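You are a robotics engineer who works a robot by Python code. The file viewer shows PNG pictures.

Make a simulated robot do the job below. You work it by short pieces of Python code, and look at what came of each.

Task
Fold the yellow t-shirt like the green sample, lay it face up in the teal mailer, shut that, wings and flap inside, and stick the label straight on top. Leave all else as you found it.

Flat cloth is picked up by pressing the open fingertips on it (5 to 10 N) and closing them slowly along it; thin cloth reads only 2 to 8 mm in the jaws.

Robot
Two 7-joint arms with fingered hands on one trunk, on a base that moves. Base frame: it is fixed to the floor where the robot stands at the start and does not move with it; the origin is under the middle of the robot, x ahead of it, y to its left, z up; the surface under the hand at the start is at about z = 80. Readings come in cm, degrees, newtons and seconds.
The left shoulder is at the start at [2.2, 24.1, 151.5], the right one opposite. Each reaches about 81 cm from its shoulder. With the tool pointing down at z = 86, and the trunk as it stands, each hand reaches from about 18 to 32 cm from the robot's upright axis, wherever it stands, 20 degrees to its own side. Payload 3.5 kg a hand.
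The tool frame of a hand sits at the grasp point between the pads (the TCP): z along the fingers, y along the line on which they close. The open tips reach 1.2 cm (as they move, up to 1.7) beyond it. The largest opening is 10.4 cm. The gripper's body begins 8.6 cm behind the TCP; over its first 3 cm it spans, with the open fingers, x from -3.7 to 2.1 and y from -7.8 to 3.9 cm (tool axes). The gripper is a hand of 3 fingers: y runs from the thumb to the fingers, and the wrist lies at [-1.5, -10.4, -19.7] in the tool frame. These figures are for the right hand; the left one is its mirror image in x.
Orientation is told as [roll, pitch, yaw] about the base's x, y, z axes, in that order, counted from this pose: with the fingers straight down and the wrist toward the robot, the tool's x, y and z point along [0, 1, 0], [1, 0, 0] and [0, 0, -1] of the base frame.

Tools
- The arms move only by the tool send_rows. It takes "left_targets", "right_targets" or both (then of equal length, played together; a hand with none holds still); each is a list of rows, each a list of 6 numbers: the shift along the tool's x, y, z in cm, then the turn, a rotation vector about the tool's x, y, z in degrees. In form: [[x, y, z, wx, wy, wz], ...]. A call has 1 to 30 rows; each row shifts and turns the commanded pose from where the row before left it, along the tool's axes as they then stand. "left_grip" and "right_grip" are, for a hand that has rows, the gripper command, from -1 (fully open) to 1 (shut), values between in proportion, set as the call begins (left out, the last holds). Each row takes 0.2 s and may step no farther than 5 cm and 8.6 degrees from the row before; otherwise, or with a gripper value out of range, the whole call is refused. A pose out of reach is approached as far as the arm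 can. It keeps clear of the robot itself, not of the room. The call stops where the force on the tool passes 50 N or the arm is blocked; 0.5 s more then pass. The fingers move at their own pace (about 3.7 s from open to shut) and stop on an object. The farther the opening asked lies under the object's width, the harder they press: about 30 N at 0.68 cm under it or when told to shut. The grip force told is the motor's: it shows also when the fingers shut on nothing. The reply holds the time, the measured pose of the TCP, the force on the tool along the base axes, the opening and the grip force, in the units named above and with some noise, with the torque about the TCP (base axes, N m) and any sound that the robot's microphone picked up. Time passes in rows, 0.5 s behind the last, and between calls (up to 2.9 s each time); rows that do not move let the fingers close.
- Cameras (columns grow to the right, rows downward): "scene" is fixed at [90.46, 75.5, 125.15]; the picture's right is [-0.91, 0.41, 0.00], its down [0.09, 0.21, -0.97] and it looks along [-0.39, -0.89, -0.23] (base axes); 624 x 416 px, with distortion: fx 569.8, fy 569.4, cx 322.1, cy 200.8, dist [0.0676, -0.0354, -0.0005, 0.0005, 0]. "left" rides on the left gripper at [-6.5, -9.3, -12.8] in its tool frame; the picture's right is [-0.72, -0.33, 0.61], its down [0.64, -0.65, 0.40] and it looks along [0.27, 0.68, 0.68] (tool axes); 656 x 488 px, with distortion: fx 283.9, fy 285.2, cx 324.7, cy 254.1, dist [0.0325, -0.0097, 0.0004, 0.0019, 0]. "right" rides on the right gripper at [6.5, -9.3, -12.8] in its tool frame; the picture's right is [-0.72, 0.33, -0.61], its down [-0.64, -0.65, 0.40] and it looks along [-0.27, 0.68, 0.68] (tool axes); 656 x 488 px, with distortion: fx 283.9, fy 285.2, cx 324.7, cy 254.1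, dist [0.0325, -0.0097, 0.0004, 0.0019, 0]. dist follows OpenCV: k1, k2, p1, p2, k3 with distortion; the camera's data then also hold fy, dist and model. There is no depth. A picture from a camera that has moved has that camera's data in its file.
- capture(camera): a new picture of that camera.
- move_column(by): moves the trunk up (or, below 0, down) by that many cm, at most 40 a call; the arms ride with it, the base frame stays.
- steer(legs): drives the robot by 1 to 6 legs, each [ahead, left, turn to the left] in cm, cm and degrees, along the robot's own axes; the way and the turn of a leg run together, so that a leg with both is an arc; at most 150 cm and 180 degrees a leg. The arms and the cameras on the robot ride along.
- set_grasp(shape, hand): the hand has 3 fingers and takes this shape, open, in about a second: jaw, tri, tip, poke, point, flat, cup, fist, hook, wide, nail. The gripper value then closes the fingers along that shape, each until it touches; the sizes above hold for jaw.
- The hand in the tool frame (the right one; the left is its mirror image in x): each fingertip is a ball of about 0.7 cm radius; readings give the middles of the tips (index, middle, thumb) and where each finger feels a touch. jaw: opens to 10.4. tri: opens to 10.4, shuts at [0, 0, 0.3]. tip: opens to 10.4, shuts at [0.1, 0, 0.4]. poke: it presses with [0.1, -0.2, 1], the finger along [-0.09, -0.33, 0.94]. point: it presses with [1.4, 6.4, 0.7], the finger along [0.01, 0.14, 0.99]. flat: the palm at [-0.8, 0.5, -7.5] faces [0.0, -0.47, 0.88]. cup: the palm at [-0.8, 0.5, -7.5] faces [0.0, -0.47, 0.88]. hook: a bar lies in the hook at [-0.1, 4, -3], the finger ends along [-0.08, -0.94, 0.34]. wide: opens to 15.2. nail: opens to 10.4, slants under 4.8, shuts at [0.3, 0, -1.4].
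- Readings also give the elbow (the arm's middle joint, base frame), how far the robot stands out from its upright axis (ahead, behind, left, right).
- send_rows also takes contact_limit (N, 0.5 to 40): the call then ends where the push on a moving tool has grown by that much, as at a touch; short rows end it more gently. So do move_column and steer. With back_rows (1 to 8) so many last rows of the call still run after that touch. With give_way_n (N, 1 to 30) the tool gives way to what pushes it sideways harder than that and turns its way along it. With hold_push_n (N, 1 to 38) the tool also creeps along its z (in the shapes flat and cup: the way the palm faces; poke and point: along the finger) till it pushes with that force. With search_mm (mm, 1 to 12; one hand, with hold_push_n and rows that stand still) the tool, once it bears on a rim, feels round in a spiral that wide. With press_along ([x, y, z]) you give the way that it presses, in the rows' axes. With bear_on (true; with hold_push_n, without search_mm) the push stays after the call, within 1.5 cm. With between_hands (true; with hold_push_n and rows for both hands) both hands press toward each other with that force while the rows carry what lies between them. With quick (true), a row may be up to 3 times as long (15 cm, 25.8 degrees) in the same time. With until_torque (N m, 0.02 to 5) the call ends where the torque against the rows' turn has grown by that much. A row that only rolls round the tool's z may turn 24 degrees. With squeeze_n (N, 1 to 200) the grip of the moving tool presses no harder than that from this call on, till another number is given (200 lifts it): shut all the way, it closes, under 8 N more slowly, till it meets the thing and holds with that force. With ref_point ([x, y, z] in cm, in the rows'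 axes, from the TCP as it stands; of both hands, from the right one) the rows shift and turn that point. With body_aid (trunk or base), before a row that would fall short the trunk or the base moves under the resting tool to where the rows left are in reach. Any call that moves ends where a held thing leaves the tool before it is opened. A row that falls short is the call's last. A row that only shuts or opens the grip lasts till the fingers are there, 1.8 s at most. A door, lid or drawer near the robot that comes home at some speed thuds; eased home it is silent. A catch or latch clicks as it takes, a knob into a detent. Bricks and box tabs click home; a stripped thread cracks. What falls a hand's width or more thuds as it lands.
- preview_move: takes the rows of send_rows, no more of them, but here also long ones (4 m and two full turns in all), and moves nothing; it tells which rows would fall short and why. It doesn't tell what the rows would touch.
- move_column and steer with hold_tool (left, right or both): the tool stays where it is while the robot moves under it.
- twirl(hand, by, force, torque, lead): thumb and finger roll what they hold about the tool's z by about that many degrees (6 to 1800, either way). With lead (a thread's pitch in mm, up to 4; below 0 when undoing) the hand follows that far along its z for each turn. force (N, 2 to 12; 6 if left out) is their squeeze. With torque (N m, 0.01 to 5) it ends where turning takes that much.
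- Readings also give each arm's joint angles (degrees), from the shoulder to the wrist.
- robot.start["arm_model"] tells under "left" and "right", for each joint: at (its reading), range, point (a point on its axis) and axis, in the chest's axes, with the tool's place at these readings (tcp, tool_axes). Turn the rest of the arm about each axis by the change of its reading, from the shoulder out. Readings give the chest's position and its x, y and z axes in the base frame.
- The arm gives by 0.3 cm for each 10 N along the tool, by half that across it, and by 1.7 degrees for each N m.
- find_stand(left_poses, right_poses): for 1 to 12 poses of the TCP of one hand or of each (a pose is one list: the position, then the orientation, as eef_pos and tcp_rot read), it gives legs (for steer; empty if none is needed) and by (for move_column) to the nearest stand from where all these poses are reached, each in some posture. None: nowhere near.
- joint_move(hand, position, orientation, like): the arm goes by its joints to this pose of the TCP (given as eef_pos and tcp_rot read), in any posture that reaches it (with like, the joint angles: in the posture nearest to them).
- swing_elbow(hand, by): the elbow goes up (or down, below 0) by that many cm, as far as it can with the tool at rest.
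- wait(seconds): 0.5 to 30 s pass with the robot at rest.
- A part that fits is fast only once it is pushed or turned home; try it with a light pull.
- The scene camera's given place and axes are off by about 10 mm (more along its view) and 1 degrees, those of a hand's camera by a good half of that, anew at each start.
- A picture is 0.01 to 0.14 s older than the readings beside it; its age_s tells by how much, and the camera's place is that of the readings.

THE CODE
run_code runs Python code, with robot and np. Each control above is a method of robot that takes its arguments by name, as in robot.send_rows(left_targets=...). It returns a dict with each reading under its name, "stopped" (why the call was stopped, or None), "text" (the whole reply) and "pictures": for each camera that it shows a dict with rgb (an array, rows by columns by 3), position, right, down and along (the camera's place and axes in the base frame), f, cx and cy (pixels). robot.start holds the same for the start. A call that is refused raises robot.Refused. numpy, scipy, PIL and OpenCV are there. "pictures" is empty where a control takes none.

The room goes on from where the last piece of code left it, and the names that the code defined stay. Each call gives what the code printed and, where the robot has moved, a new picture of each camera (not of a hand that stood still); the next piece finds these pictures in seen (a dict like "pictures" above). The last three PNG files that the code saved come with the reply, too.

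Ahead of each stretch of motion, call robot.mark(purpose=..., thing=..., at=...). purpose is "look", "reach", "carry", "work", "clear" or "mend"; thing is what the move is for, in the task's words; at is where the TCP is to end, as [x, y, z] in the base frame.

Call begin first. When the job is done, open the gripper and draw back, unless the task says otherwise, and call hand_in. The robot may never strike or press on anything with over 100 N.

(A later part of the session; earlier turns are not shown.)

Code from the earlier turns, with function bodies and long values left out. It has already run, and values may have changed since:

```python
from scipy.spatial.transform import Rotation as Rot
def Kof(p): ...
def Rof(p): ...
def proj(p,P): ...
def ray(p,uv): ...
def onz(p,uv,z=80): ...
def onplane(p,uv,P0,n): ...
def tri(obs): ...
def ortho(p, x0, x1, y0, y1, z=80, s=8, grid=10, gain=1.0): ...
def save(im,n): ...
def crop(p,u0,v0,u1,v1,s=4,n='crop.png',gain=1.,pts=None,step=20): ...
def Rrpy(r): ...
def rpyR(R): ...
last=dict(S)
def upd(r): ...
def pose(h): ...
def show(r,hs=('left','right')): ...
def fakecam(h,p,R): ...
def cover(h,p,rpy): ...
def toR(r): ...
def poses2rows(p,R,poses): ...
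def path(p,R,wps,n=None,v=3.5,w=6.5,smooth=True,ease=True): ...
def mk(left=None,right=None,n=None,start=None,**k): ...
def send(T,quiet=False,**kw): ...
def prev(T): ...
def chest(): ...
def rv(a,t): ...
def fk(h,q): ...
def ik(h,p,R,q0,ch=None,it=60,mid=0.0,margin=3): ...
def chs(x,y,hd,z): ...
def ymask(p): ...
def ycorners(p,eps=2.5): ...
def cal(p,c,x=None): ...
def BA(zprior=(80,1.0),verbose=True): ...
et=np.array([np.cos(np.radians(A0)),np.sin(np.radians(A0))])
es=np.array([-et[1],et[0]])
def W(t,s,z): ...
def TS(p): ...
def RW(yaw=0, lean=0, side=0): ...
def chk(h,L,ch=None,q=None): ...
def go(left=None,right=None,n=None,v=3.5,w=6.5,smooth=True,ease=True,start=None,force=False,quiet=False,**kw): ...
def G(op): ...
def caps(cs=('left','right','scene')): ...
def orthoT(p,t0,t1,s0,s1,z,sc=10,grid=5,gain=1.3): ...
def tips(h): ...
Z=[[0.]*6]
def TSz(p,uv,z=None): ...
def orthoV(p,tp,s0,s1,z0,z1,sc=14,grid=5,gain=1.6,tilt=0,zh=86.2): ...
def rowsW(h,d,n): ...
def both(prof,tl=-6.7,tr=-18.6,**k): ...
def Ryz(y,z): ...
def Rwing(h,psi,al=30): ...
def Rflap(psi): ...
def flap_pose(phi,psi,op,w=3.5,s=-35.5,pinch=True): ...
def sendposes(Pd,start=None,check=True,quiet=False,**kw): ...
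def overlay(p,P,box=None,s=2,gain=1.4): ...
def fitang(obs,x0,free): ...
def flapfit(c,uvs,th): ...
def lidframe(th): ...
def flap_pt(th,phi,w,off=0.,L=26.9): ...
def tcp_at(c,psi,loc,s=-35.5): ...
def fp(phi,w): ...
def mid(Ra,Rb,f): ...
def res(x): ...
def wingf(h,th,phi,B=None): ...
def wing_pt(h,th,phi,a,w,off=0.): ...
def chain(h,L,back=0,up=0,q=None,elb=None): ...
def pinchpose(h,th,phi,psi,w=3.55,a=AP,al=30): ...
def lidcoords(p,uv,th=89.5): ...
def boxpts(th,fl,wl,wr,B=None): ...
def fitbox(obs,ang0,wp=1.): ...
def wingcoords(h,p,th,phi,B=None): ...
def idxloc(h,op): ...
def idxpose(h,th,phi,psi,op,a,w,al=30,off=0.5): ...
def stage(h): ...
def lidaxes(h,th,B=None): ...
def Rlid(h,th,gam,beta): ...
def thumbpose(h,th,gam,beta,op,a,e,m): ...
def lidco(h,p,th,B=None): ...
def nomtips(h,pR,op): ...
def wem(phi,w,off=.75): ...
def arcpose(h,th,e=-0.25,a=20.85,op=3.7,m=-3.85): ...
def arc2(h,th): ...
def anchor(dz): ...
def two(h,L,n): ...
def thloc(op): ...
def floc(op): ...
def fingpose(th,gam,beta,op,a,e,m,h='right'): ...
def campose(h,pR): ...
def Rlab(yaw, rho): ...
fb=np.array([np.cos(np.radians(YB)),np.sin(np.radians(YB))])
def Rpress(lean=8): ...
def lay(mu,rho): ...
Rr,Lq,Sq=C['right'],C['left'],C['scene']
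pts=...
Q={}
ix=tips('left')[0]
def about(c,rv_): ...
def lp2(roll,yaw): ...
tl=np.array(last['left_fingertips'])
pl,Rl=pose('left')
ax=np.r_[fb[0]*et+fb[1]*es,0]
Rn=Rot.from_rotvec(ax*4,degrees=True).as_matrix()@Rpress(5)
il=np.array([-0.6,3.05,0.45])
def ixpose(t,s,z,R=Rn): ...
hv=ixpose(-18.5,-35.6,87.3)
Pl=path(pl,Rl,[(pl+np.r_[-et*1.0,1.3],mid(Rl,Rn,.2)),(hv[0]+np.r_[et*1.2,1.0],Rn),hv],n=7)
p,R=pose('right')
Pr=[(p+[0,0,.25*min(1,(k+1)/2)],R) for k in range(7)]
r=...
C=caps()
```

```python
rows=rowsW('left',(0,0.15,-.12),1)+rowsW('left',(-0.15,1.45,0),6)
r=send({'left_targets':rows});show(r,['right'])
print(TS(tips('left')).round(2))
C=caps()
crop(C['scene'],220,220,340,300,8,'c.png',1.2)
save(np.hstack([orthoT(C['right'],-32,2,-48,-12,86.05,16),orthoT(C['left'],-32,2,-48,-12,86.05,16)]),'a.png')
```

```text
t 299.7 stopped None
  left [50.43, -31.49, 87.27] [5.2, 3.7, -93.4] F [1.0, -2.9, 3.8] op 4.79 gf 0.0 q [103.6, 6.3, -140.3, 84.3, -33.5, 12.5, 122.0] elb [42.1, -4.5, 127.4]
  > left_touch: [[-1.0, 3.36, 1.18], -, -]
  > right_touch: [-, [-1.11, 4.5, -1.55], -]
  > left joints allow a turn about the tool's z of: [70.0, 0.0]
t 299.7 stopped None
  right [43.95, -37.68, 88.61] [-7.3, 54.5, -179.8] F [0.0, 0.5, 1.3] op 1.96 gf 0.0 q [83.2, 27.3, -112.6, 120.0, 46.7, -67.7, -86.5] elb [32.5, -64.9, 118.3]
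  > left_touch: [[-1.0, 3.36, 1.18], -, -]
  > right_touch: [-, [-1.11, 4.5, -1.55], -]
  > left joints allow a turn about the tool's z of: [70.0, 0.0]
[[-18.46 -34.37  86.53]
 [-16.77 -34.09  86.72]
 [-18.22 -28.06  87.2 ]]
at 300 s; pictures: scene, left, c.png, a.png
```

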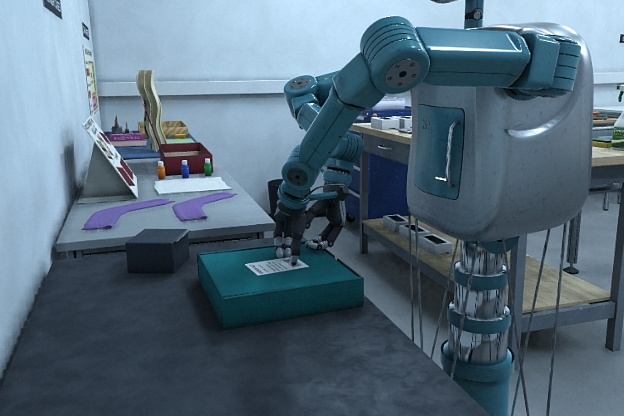

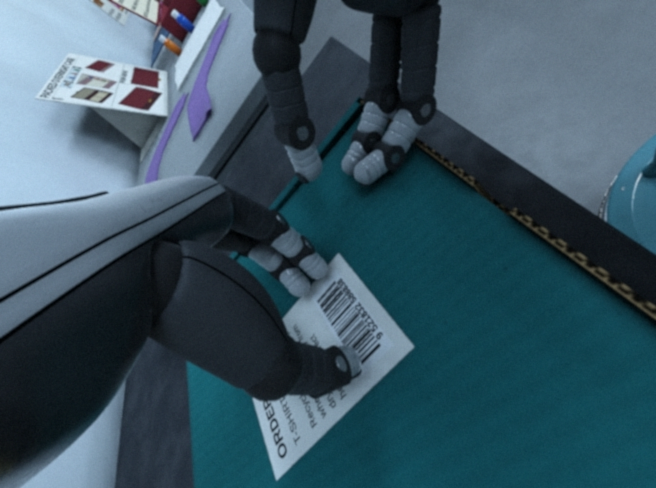

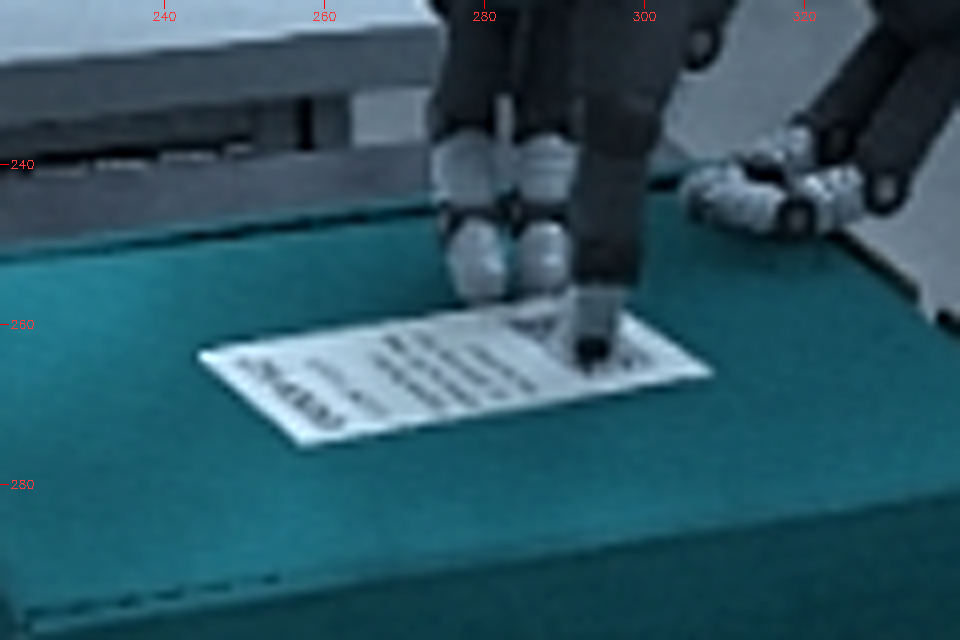

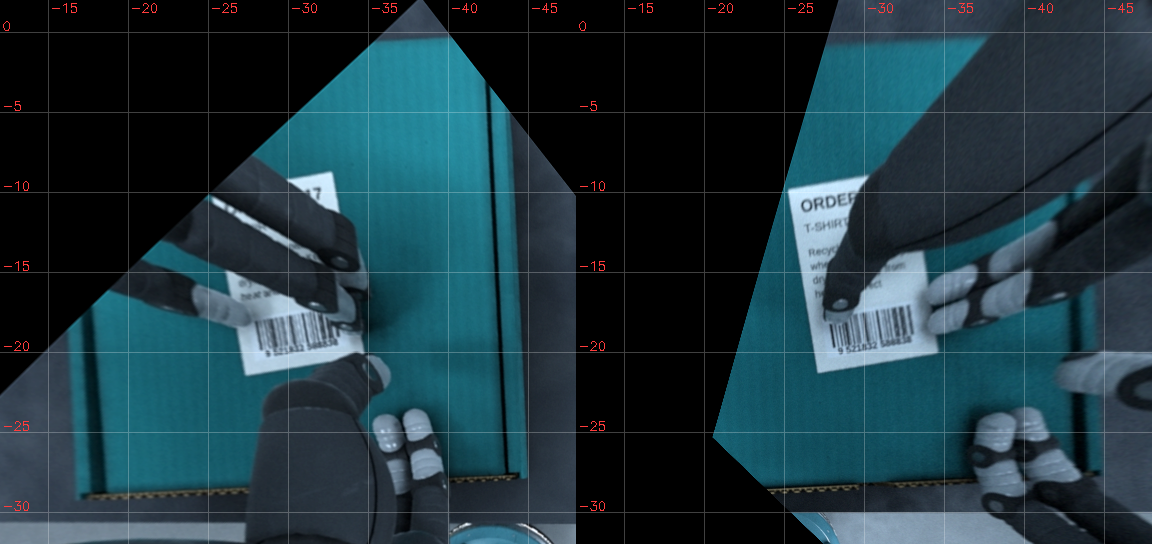

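```python
def labyaw(C):
    im=orthoT(C['right'],-32,2,-48,-12,86.05,16)
    return im
r=send({'left_targets':rowsW('left',(-0.1,0.95,0.03),4)});show(r,['right'])
print(TS(tips('left')).round(2))
C=caps()
crop(C['scene'],220,220,340,300,8,'c.png',1.2)
save(np.hstack([orthoT(C['right'],-32,2,-48,-12,86.05,16),orthoT(C['left'],-32,2,-48,-12,86.05,16)]),'a.png')
```

```text
t 301.0 stopped None
  left [50.41, -30.45, 87.25] [5.1, 3.7, -93.5] F [-0.1, -3.0, 3.8] op 4.72 gf 0.1 q [103.9, 8.0, -140.5, 85.6, -33.8, 12.4, 121.2] elb [42.2, -3.6, 127.6]
  > left_touch: [[-0.95, 3.25, 1.23], -, -]
  > right_touch: [-, [-1.11, 4.31, -1.66], -]
  > left joints allow a turn about the tool's z of: [80.0, 0.0]
t 301.0 stopped None
  right [43.95, -37.68, 88.6] [-7.3, 54.6, -179.8] F [-0.1, 0.1, 0.8] op 1.93 gf 0.0 q [83.2, 27.3, -112.6, 120.0, 46.6, -67.7, -86.5] elb [32.4, -64.9, 118.3]
  > left_touch: [[-0.95, 3.25, 1.23], -, -]
  > right_touch: [-, [-1.11, 4.31, -1.66], -]
  > left joints allow a turn about the tool's z of: [80.0, 0.0]
[[-18.61 -33.07  86.55]
 [-16.91 -33.06  86.69]
 [-18.35 -27.02  87.18]]
at 301 s; pictures: scene, left, c.png, a.png
```

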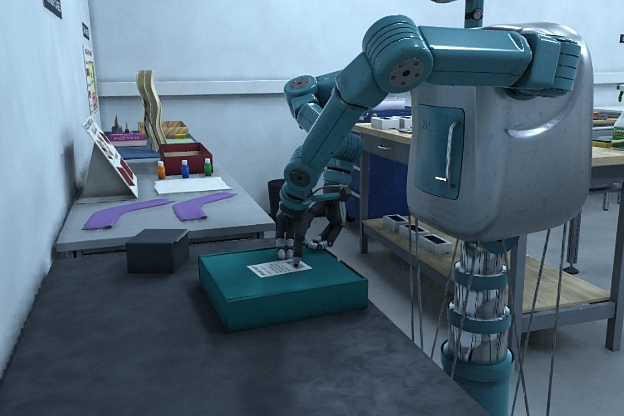

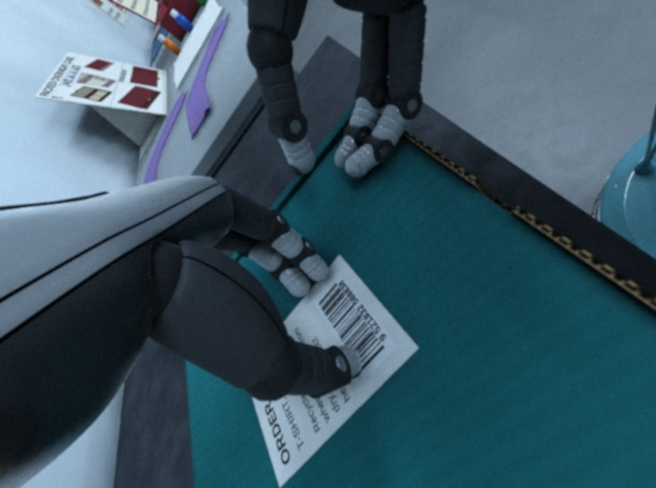

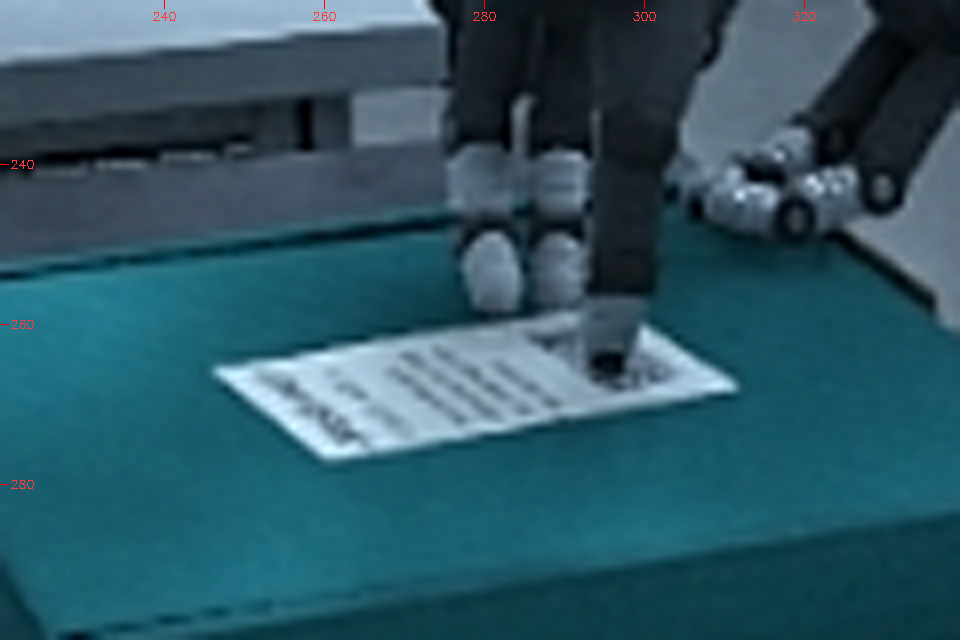

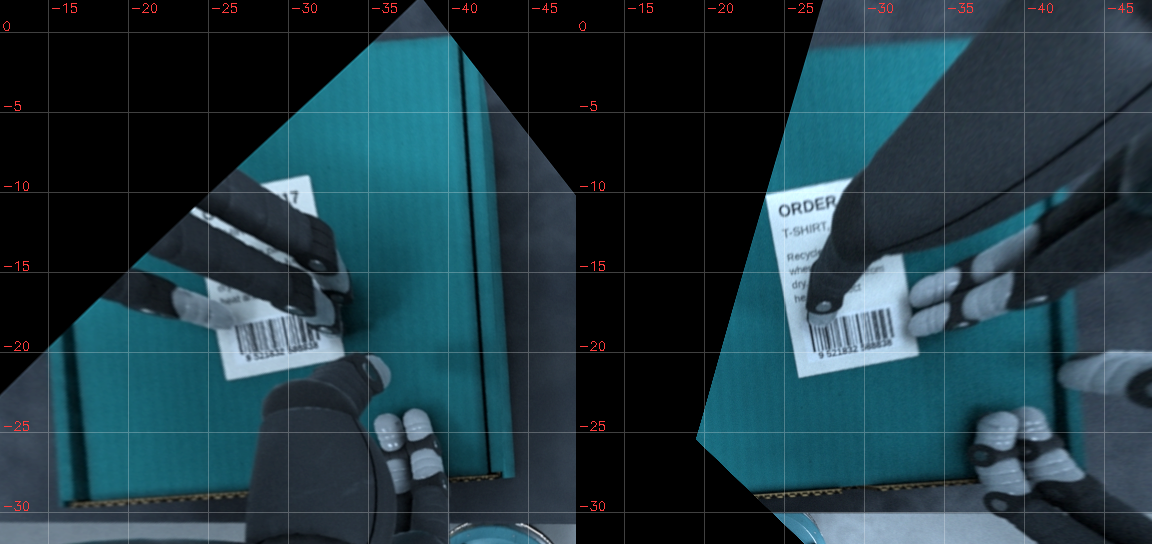

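```python
p,R=pose('right');dn=[float(x) for x in R.T@np.array([0,0,-1.])]
r=send({'right_targets':Z*5},hold_push_n=12,press_along=dn,bear_on=True)
r=send({'left_targets':rowsW('left',(-0.13,1.15,0.0),5)});show(r,['right'])
print(TS(tips('left')).round(2))
C=caps()
crop(C['scene'],220,220,340,300,8,'c.png',1.2)
save(np.hstack([orthoT(C['right'],-32,2,-48,-12,86.05,16),orthoT(C['left'],-32,2,-48,-12,86.05,16)]),'a.png')
```

```text
t 302.5 stopped None
  right [43.87, -37.71, 88.35] [-7.4, 54.0, -179.6] F [-0.5, -2.1, 13.6] op 1.85 gf 0.0 q [83.0, 27.4, -112.7, 119.5, 47.2, -67.1, -87.2] elb [32.4, -64.9, 118.3]
  > left_mean force: [0.23, -2.21, 3.73]
  > left_touch: [[-1.01, 3.22, 1.14], -, -]
  > right_mean force: [-1.24, -2.34, 9.8]
  > right_still pressing with: 12
  > right_touch: [-, [-1.14, 4.19, -1.6], -]
  > right joints allow a turn about the tool's z of: [180.0, -110.0]
t 304.0 stopped None
  left [50.32, -29.47, 87.28] [5.1, 3.6, -93.5] F [0.2, -6.6, 2.6] op 4.93 gf 0.0 q [104.1, 9.7, -140.7, 87.1, -34.1, 12.1, 120.3] elb [42.2, -2.7, 127.7]
  > left_touch: [[-0.98, 3.69, 1.25], -, -]
  > right_still pressing with: 12
  > right_touch: [-, [-1.28, 4.48, -1.59], -]
  > left joints allow a turn about the tool's z of: [90.0, 0.0]
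t 304.0 stopped None
  right [44.03, -37.54, 88.59] [-7.9, 54.2, 179.7] F [1.5, 1.3, 11.2] op 1.99 gf 0.1 q [83.2, 27.3, -112.4, 119.5, 47.4, -67.2, -87.0] elb [32.5, -64.9, 118.3]
  > left_touch: [[-0.98, 3.69, 1.25], -, -]
  > right_still pressing with: 12
  > right_touch: [-, [-1.28, 4.48, -1.59], -]
  > left joints allow a turn about the tool's z of: [90.0, 0.0]
[[-18.76 -32.5   86.61]
 [-17.1  -32.1   86.73]
 [-18.54 -26.06  87.2 ]]
at 304 s; pictures: scene, left, c.png, a.png
```

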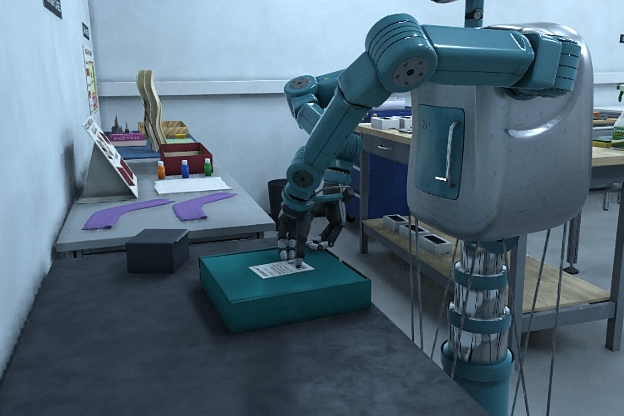

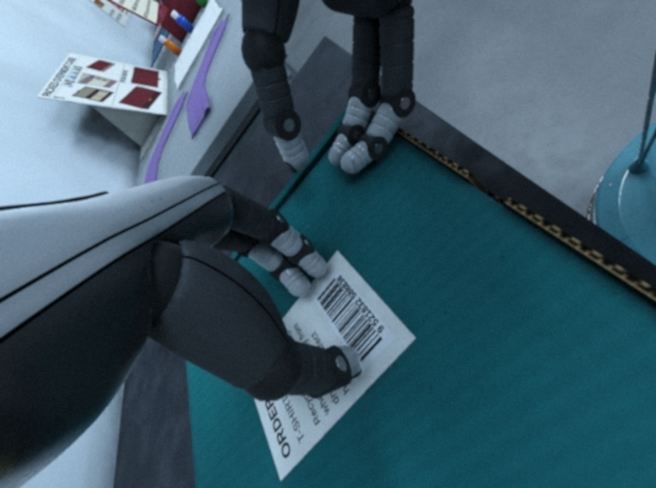

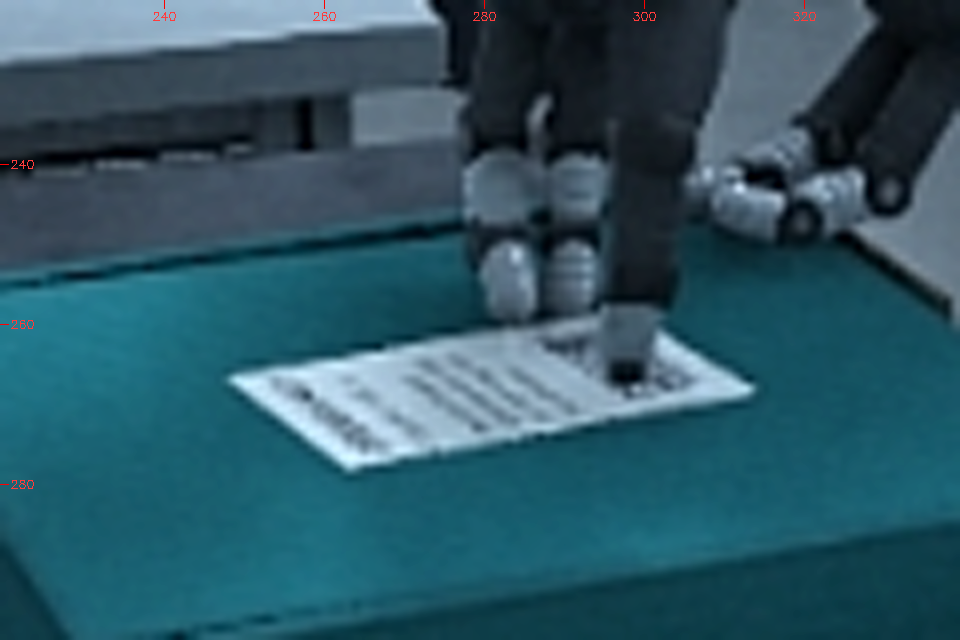

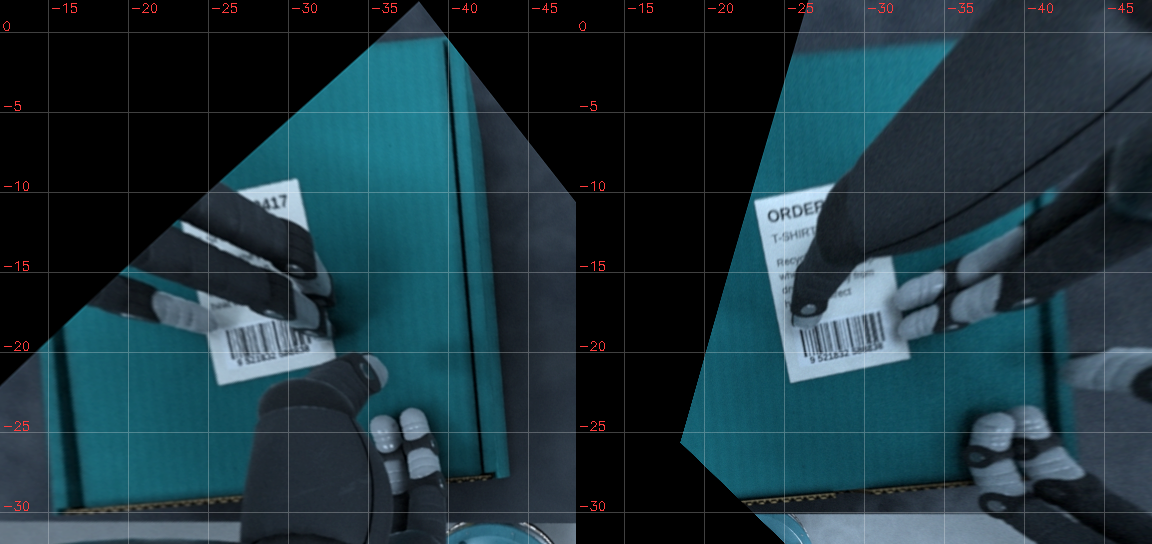

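```python
pl,Rl=pose('left')
ax=np.r_[fb[0]*et+fb[1]*es,0]
Rw=Rot.from_rotvec(-ax*1.5,degrees=True).as_matrix()@Rpress(3)
st=W(-19.2,-28.8,87.55)
print(TS(st+np.array([[-.6,2.5,.45],[1.1,2.5,.45],[0,-2.6,.3]])@Rw.T).round(2))
Pl=path(pl,Rl,[(pl+np.r_[-es*.6,.7],Rl),(st+[0,0,.5],Rw),(st,Rw)],n=5)
la=np.radians(11.8)
t=robot.preview_move(left_targets=poses2rows(pl,Rl,Pl+[(W(-19.2+d*np.cos(la),-28.8+d*np.sin(la),87.1),Rw) for d in(0,4,8.3)]))['text'];print(t)
if 'every row is in reach' in t:
    robot.mark(purpose='work',thing='label',at=[float(x) for x in W(-11.1,-27.1,87.2)])
    r=sendposes({'left':Pl},left_grip=G(3.6))
    r=send({'left_targets':Z*5},hold_push_n=8)
    print(TS(tips('left')).round(2))
    r=send({'left_targets':rowsW('left',(8.2*np.cos(la),8.2*np.sin(la),0.15),10)+Z*2},hold_push_n=8);show(r,['right'])
    print(TS(tips('left')).round(2))
C=caps()
crop(C['scene'],190,200,390,350,5,'c.png',1.2)
save(np.hstack([orthoT(C['right'],-32,2,-48,-12,86.05,16),orthoT(C['left'],-32,2,-48,-12,86.05,16)]),'a.png')
```

```text
[[-19.65 -31.34  87.13]
 [-17.95 -31.25  87.22]
 [-19.31 -26.21  87.18]]
every row is in reach
left fingertips at the last pose, as now bent (base frame): [[57.1, -31.2, 86.6], [58.8, -30.9, 86.7], [58.0, -24.8, 86.6]]
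t 305.6 stopped None
  left [49.57, -28.69, 87.38] [3.1, -1.1, -93.1] F [0.9, 0.1, 0.1] op 3.71 gf 0.1 q [100.5, 16.6, -135.7, 88.9, -34.4, 13.2, 115.6] elb [42.1, 0.7, 125.89]
  > right_still pressing with: 12
  > right_touch: [-, [-1.11, 4.51, -1.64], -]
  > left joints allow a turn about the tool's z of: [200.0, -120.0]
t 306.8 stopped None
  left [49.64, -28.76, 87.08] [3.2, -0.8, -93.1] F [-1.5, 1.2, 9.5] op 3.64 gf 0.0 q [100.2, 16.0, -135.9, 88.2, -34.3, 13.3, 115.6] elb [42.1, 0.5, 125.7]
  > left_mean force: [-0.2, 0.85, 5.77]
  > left_touch: [-, -, [-0.42, -2.89, 1.2]]
  > right_mean force: [-0.15, 2.68, 11.16]
  > right_still pressing with: 12
  > right_touch: [-, [-1.12, 4.39, -1.62], -]
  > left joints allow a turn about the tool's z of: [200.0, -120.0]
[[-19.58 -31.01  86.74]
 [-17.84 -30.97  86.77]
 [-19.24 -25.88  86.78]]
t 309.7 stopped None
  left [57.68, -28.0, 87.23] [3.0, -0.9, -93.0] F [-2.3, 0.3, 7.4] op 3.6 gf 0.1 q [91.4, 14.7, -125.0, 63.1, -31.5, 32.6, 104.7] elb [42.0, -0.6, 121.6]
  > left_mean force: [-2.98, 0.24, 8.65]
  > left_touch: [-, -, [-0.47, -2.85, 1.21]]
  > right_mean force: [0.83, 3.36, 12.63]
  > right_still pressing with: 12
  > right_touch: [-, [-1.13, 4.54, -1.57], -]
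  > left joints allow a turn about the tool's z of: [30.0, -30.0]
t 309.7 stopped None
  right [43.93, -37.42, 88.54] [-8.2, 54.2, 179.4] F [0.9, 3.0, 12.7] op 1.96 gf 0.1 q [83.0, 27.3, -112.3, 119.5, 47.1, -67.1, -86.8] elb [32.4, -64.9, 118.2]
  > left_mean force: [-2.98, 0.24, 8.65]
  > left_touch: [-, -, [-0.47, -2.85, 1.21]]
  > right_mean force: [0.83, 3.36, 12.63]
  > right_still pressing with: 12
  > right_touch: [-, [-1.13, 4.54, -1.57], -]
  > left joints allow a turn about the tool's z of: [30.0, -30.0]
[[-11.66 -29.38  86.9 ]
 [ -9.92 -29.35  86.92]
 [-11.34 -24.26  86.92]]
at 310 s; pictures: scene, left, c.png, a.png
```

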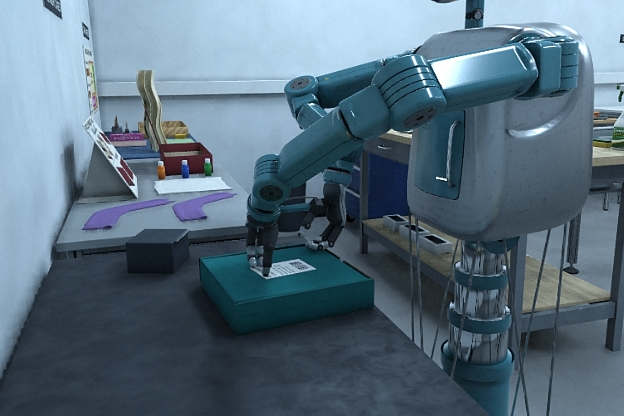

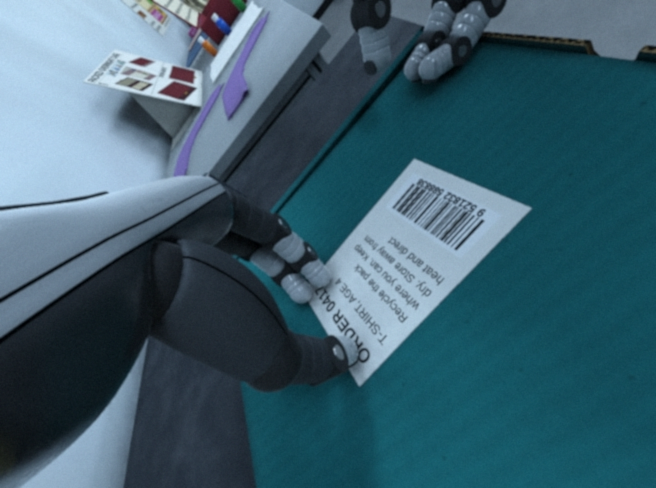

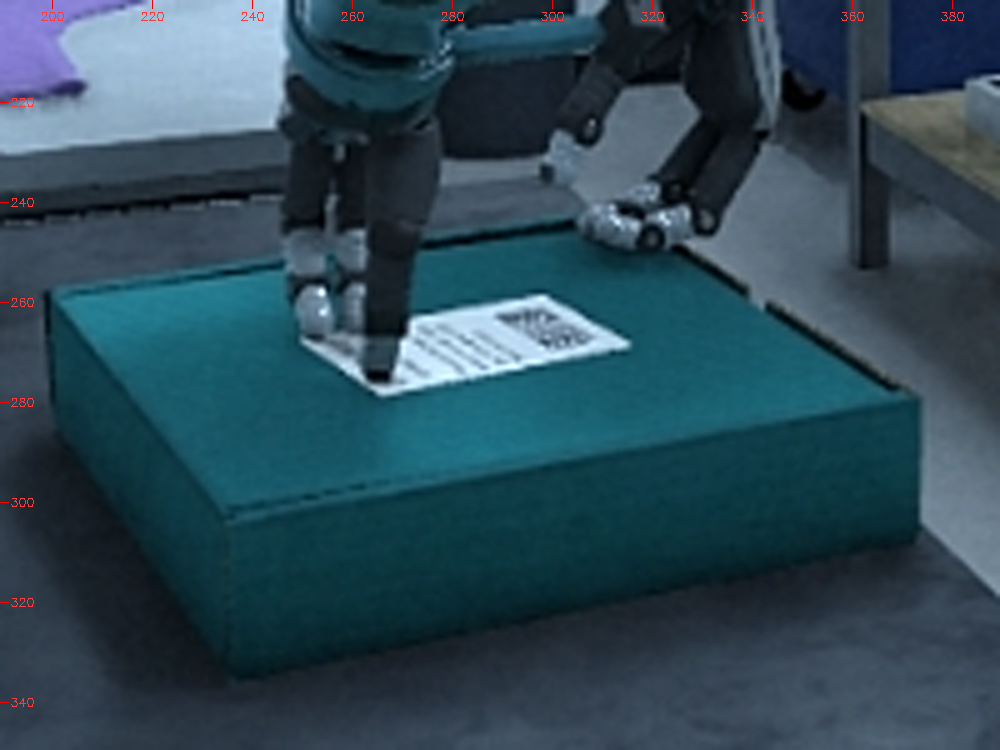

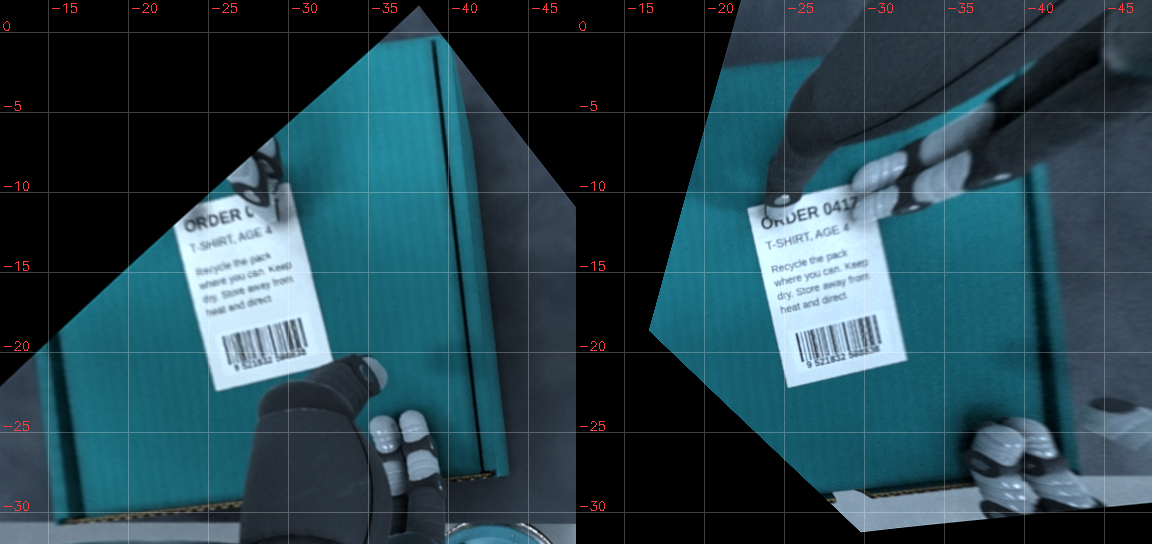

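```python
pl,Rl=pose('left');la=np.radians(13)
Rm=Rot.from_rotvec(ax*2.2,degrees=True).as_matrix()
Pl=[]
for k in range(1,11):
    f=min(1,k/2);d=7.9*k/10
    Pl.append((pl+np.r_[-(et*np.cos(la)+es*np.sin(la))*d+es*.3*f,-.015*k],Rot.from_rotvec(ax*2.2*f,degrees=True).as_matrix()@Rl))
robot.mark(purpose='work',thing='label',at=[float(x) for x in Pl[-1][0]])
r=sendposes({'left':Pl},hold_push_n=8)
print(TS(tips('left')).round(2))
pl,Rl=pose('left');p,R=pose('right')
endL=(W(-21,-9,102),Rlid('left',0,74,38));endR=(W(-24,-52,101),Rlab(15,40))
robot.mark(purpose='clear',thing='teal mailer',at=[float(x) for x in endR[0]])
r=go(left=[(pl+[0,0,4.5],Rl),endL],right=[(p+[0,0,4.5],R),endR],v=3.2,left_grip=-1,right_grip=-1)
C=caps();C22=C
```

```text
t 312.2 stopped None
  left [50.25, -28.64, 87.11] [3.3, 0.3, -92.8] F [3.6, 1.5, 10.4] op 3.57 gf 0.0 q [100.8, 15.0, -136.6, 86.9, -34.1, 14.1, 116.5] elb [42.2, -0.1, 126.0]
  > left_touch: [[-0.99, 2.72, 1.25], -, -]
  > right_still pressing with: 12
  > right_touch: [-, [-1.05, 4.47, -1.55], -]
  > left joints allow a turn about the tool's z of: [90.0, -10.0]
[[-18.97 -30.82  86.72]
 [-17.23 -30.77  86.75]
 [-18.79 -25.63  86.83]]
t 315.7 stopped None
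  left [49.83, -9.27, 101.73] [-0.1, -15.1, -59.7] F [0.7, -0.2, -1.3] op 9.76 gf 0.1 q [123.6, 70.9, -138.4, 122.1, -77.9, 15.8, 161.6] elb [26.2, 23.8, 129.0]
  right [42.24, -51.71, 100.66] [1.0, 50.6, -170.5] F [-0.6, 0.0, -0.1] op 9.55 gf 0.1 q [102.7, 57.6, -108.0, 136.1, 71.3, -73.8, -113.5] elb [22.4, -76.4, 126.8]
  > left joints allow a turn about the tool's z of: [0.0, 0.0]
  > right joints allow a turn about the tool's z of: [220.0, -80.0]
at 317 s; pictures: scene, right, left
```

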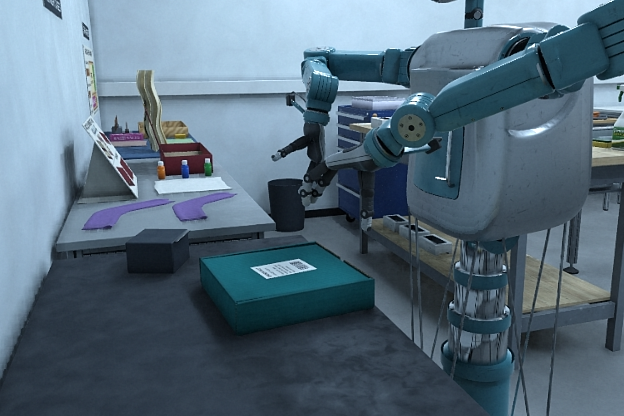

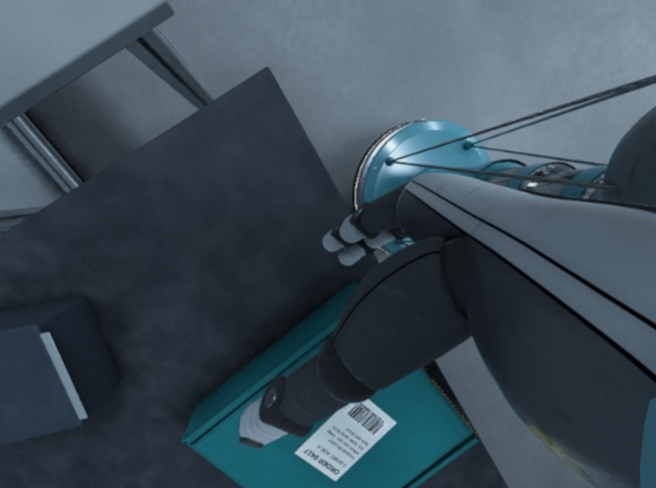

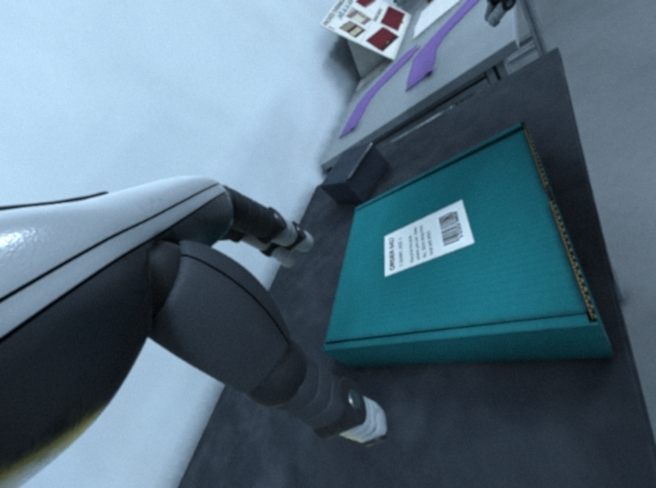

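```python
C=caps();Lq=C['left']
im=orthoT(Lq,-34,4,-48,-8,86.1,24);save(im,'a.png')
lab=TS(onz(Lq,[(384.5,277),(384.7,236),(462,200),(475,242)],86.1));box=TS(onz(Lq,[(324.5,349),(356,207),(523,123),(599,323)],86.25))
print(lab.round(1),box.round(1))
def yw(Q):
    a=[np.degrees(np.arctan2(*(Q[i]-Q[j])[[1,0]])) for i,j in((0,3),(1,2))]+[np.degrees(np.arctan2(*(Q[i]-Q[j])[[1,0]]))-90 for i,j in((0,1),(3,2))]
    return np.round(a,1),round(float(np.mean(a)),1),Q.mean(0).round(1)
print(yw(lab),yw(box))
crop(C['scene'],110,200,400,350,4,'c.png',1.5);
```

```text
[[-11.2 -22.6  86.1]
 [ -9.4 -30.2  86.1]
 [-20.7 -32.5  86.1]
 [-22.5 -25.2  86.1]] [[ -4.  -12.5  86.2]
 [ -0.6 -40.1  86.2]
 [-27.6 -42.7  86.2]
 [-31.  -15.5  86.2]]
(array([13. , 11.5, 13. , 13.9]), 12.8, array([-16. , -27.7,  86.1])) (array([6.4, 5.5, 7. , 7. ]), 6.5, array([-15.8, -27.7,  86.2]))
at 320 s; pictures: a.png, c.png
```

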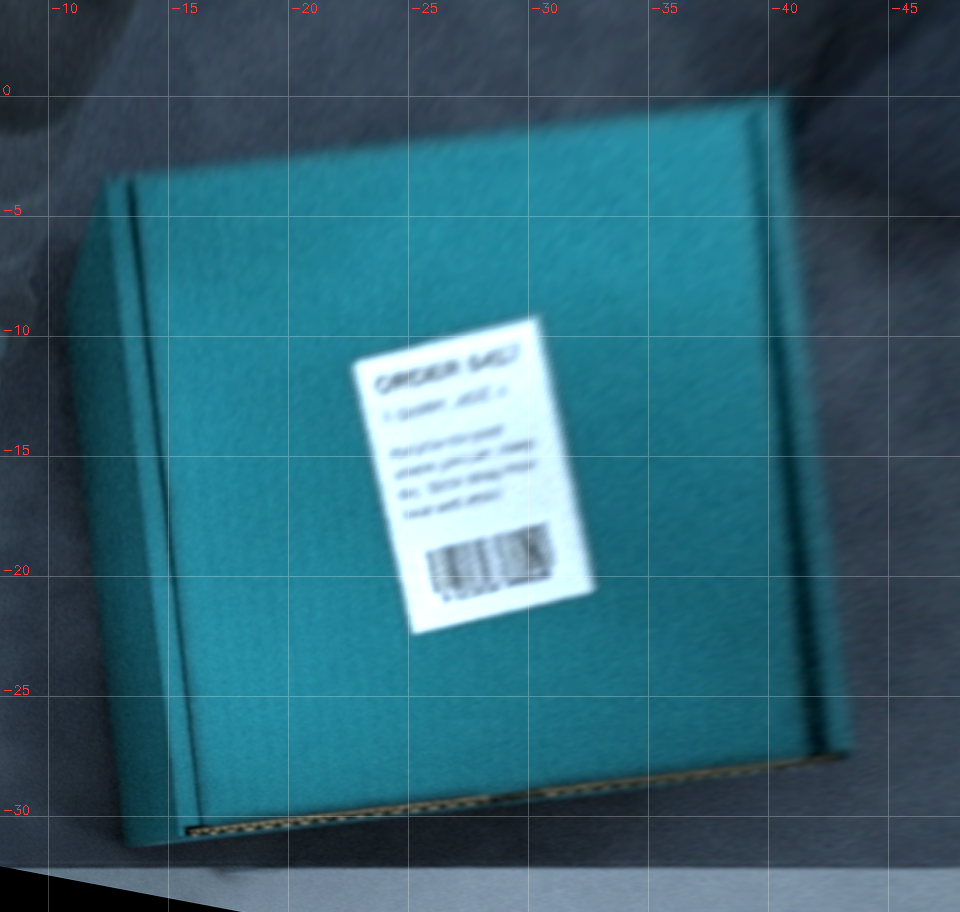

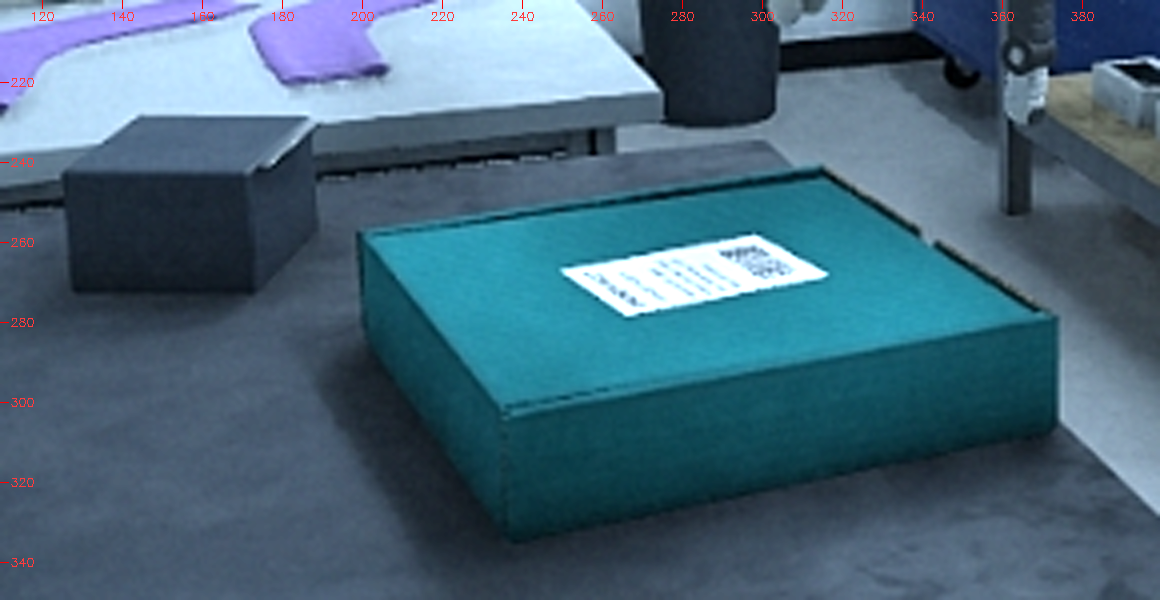

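Request:
hand_in()

```text
Handed in.
```

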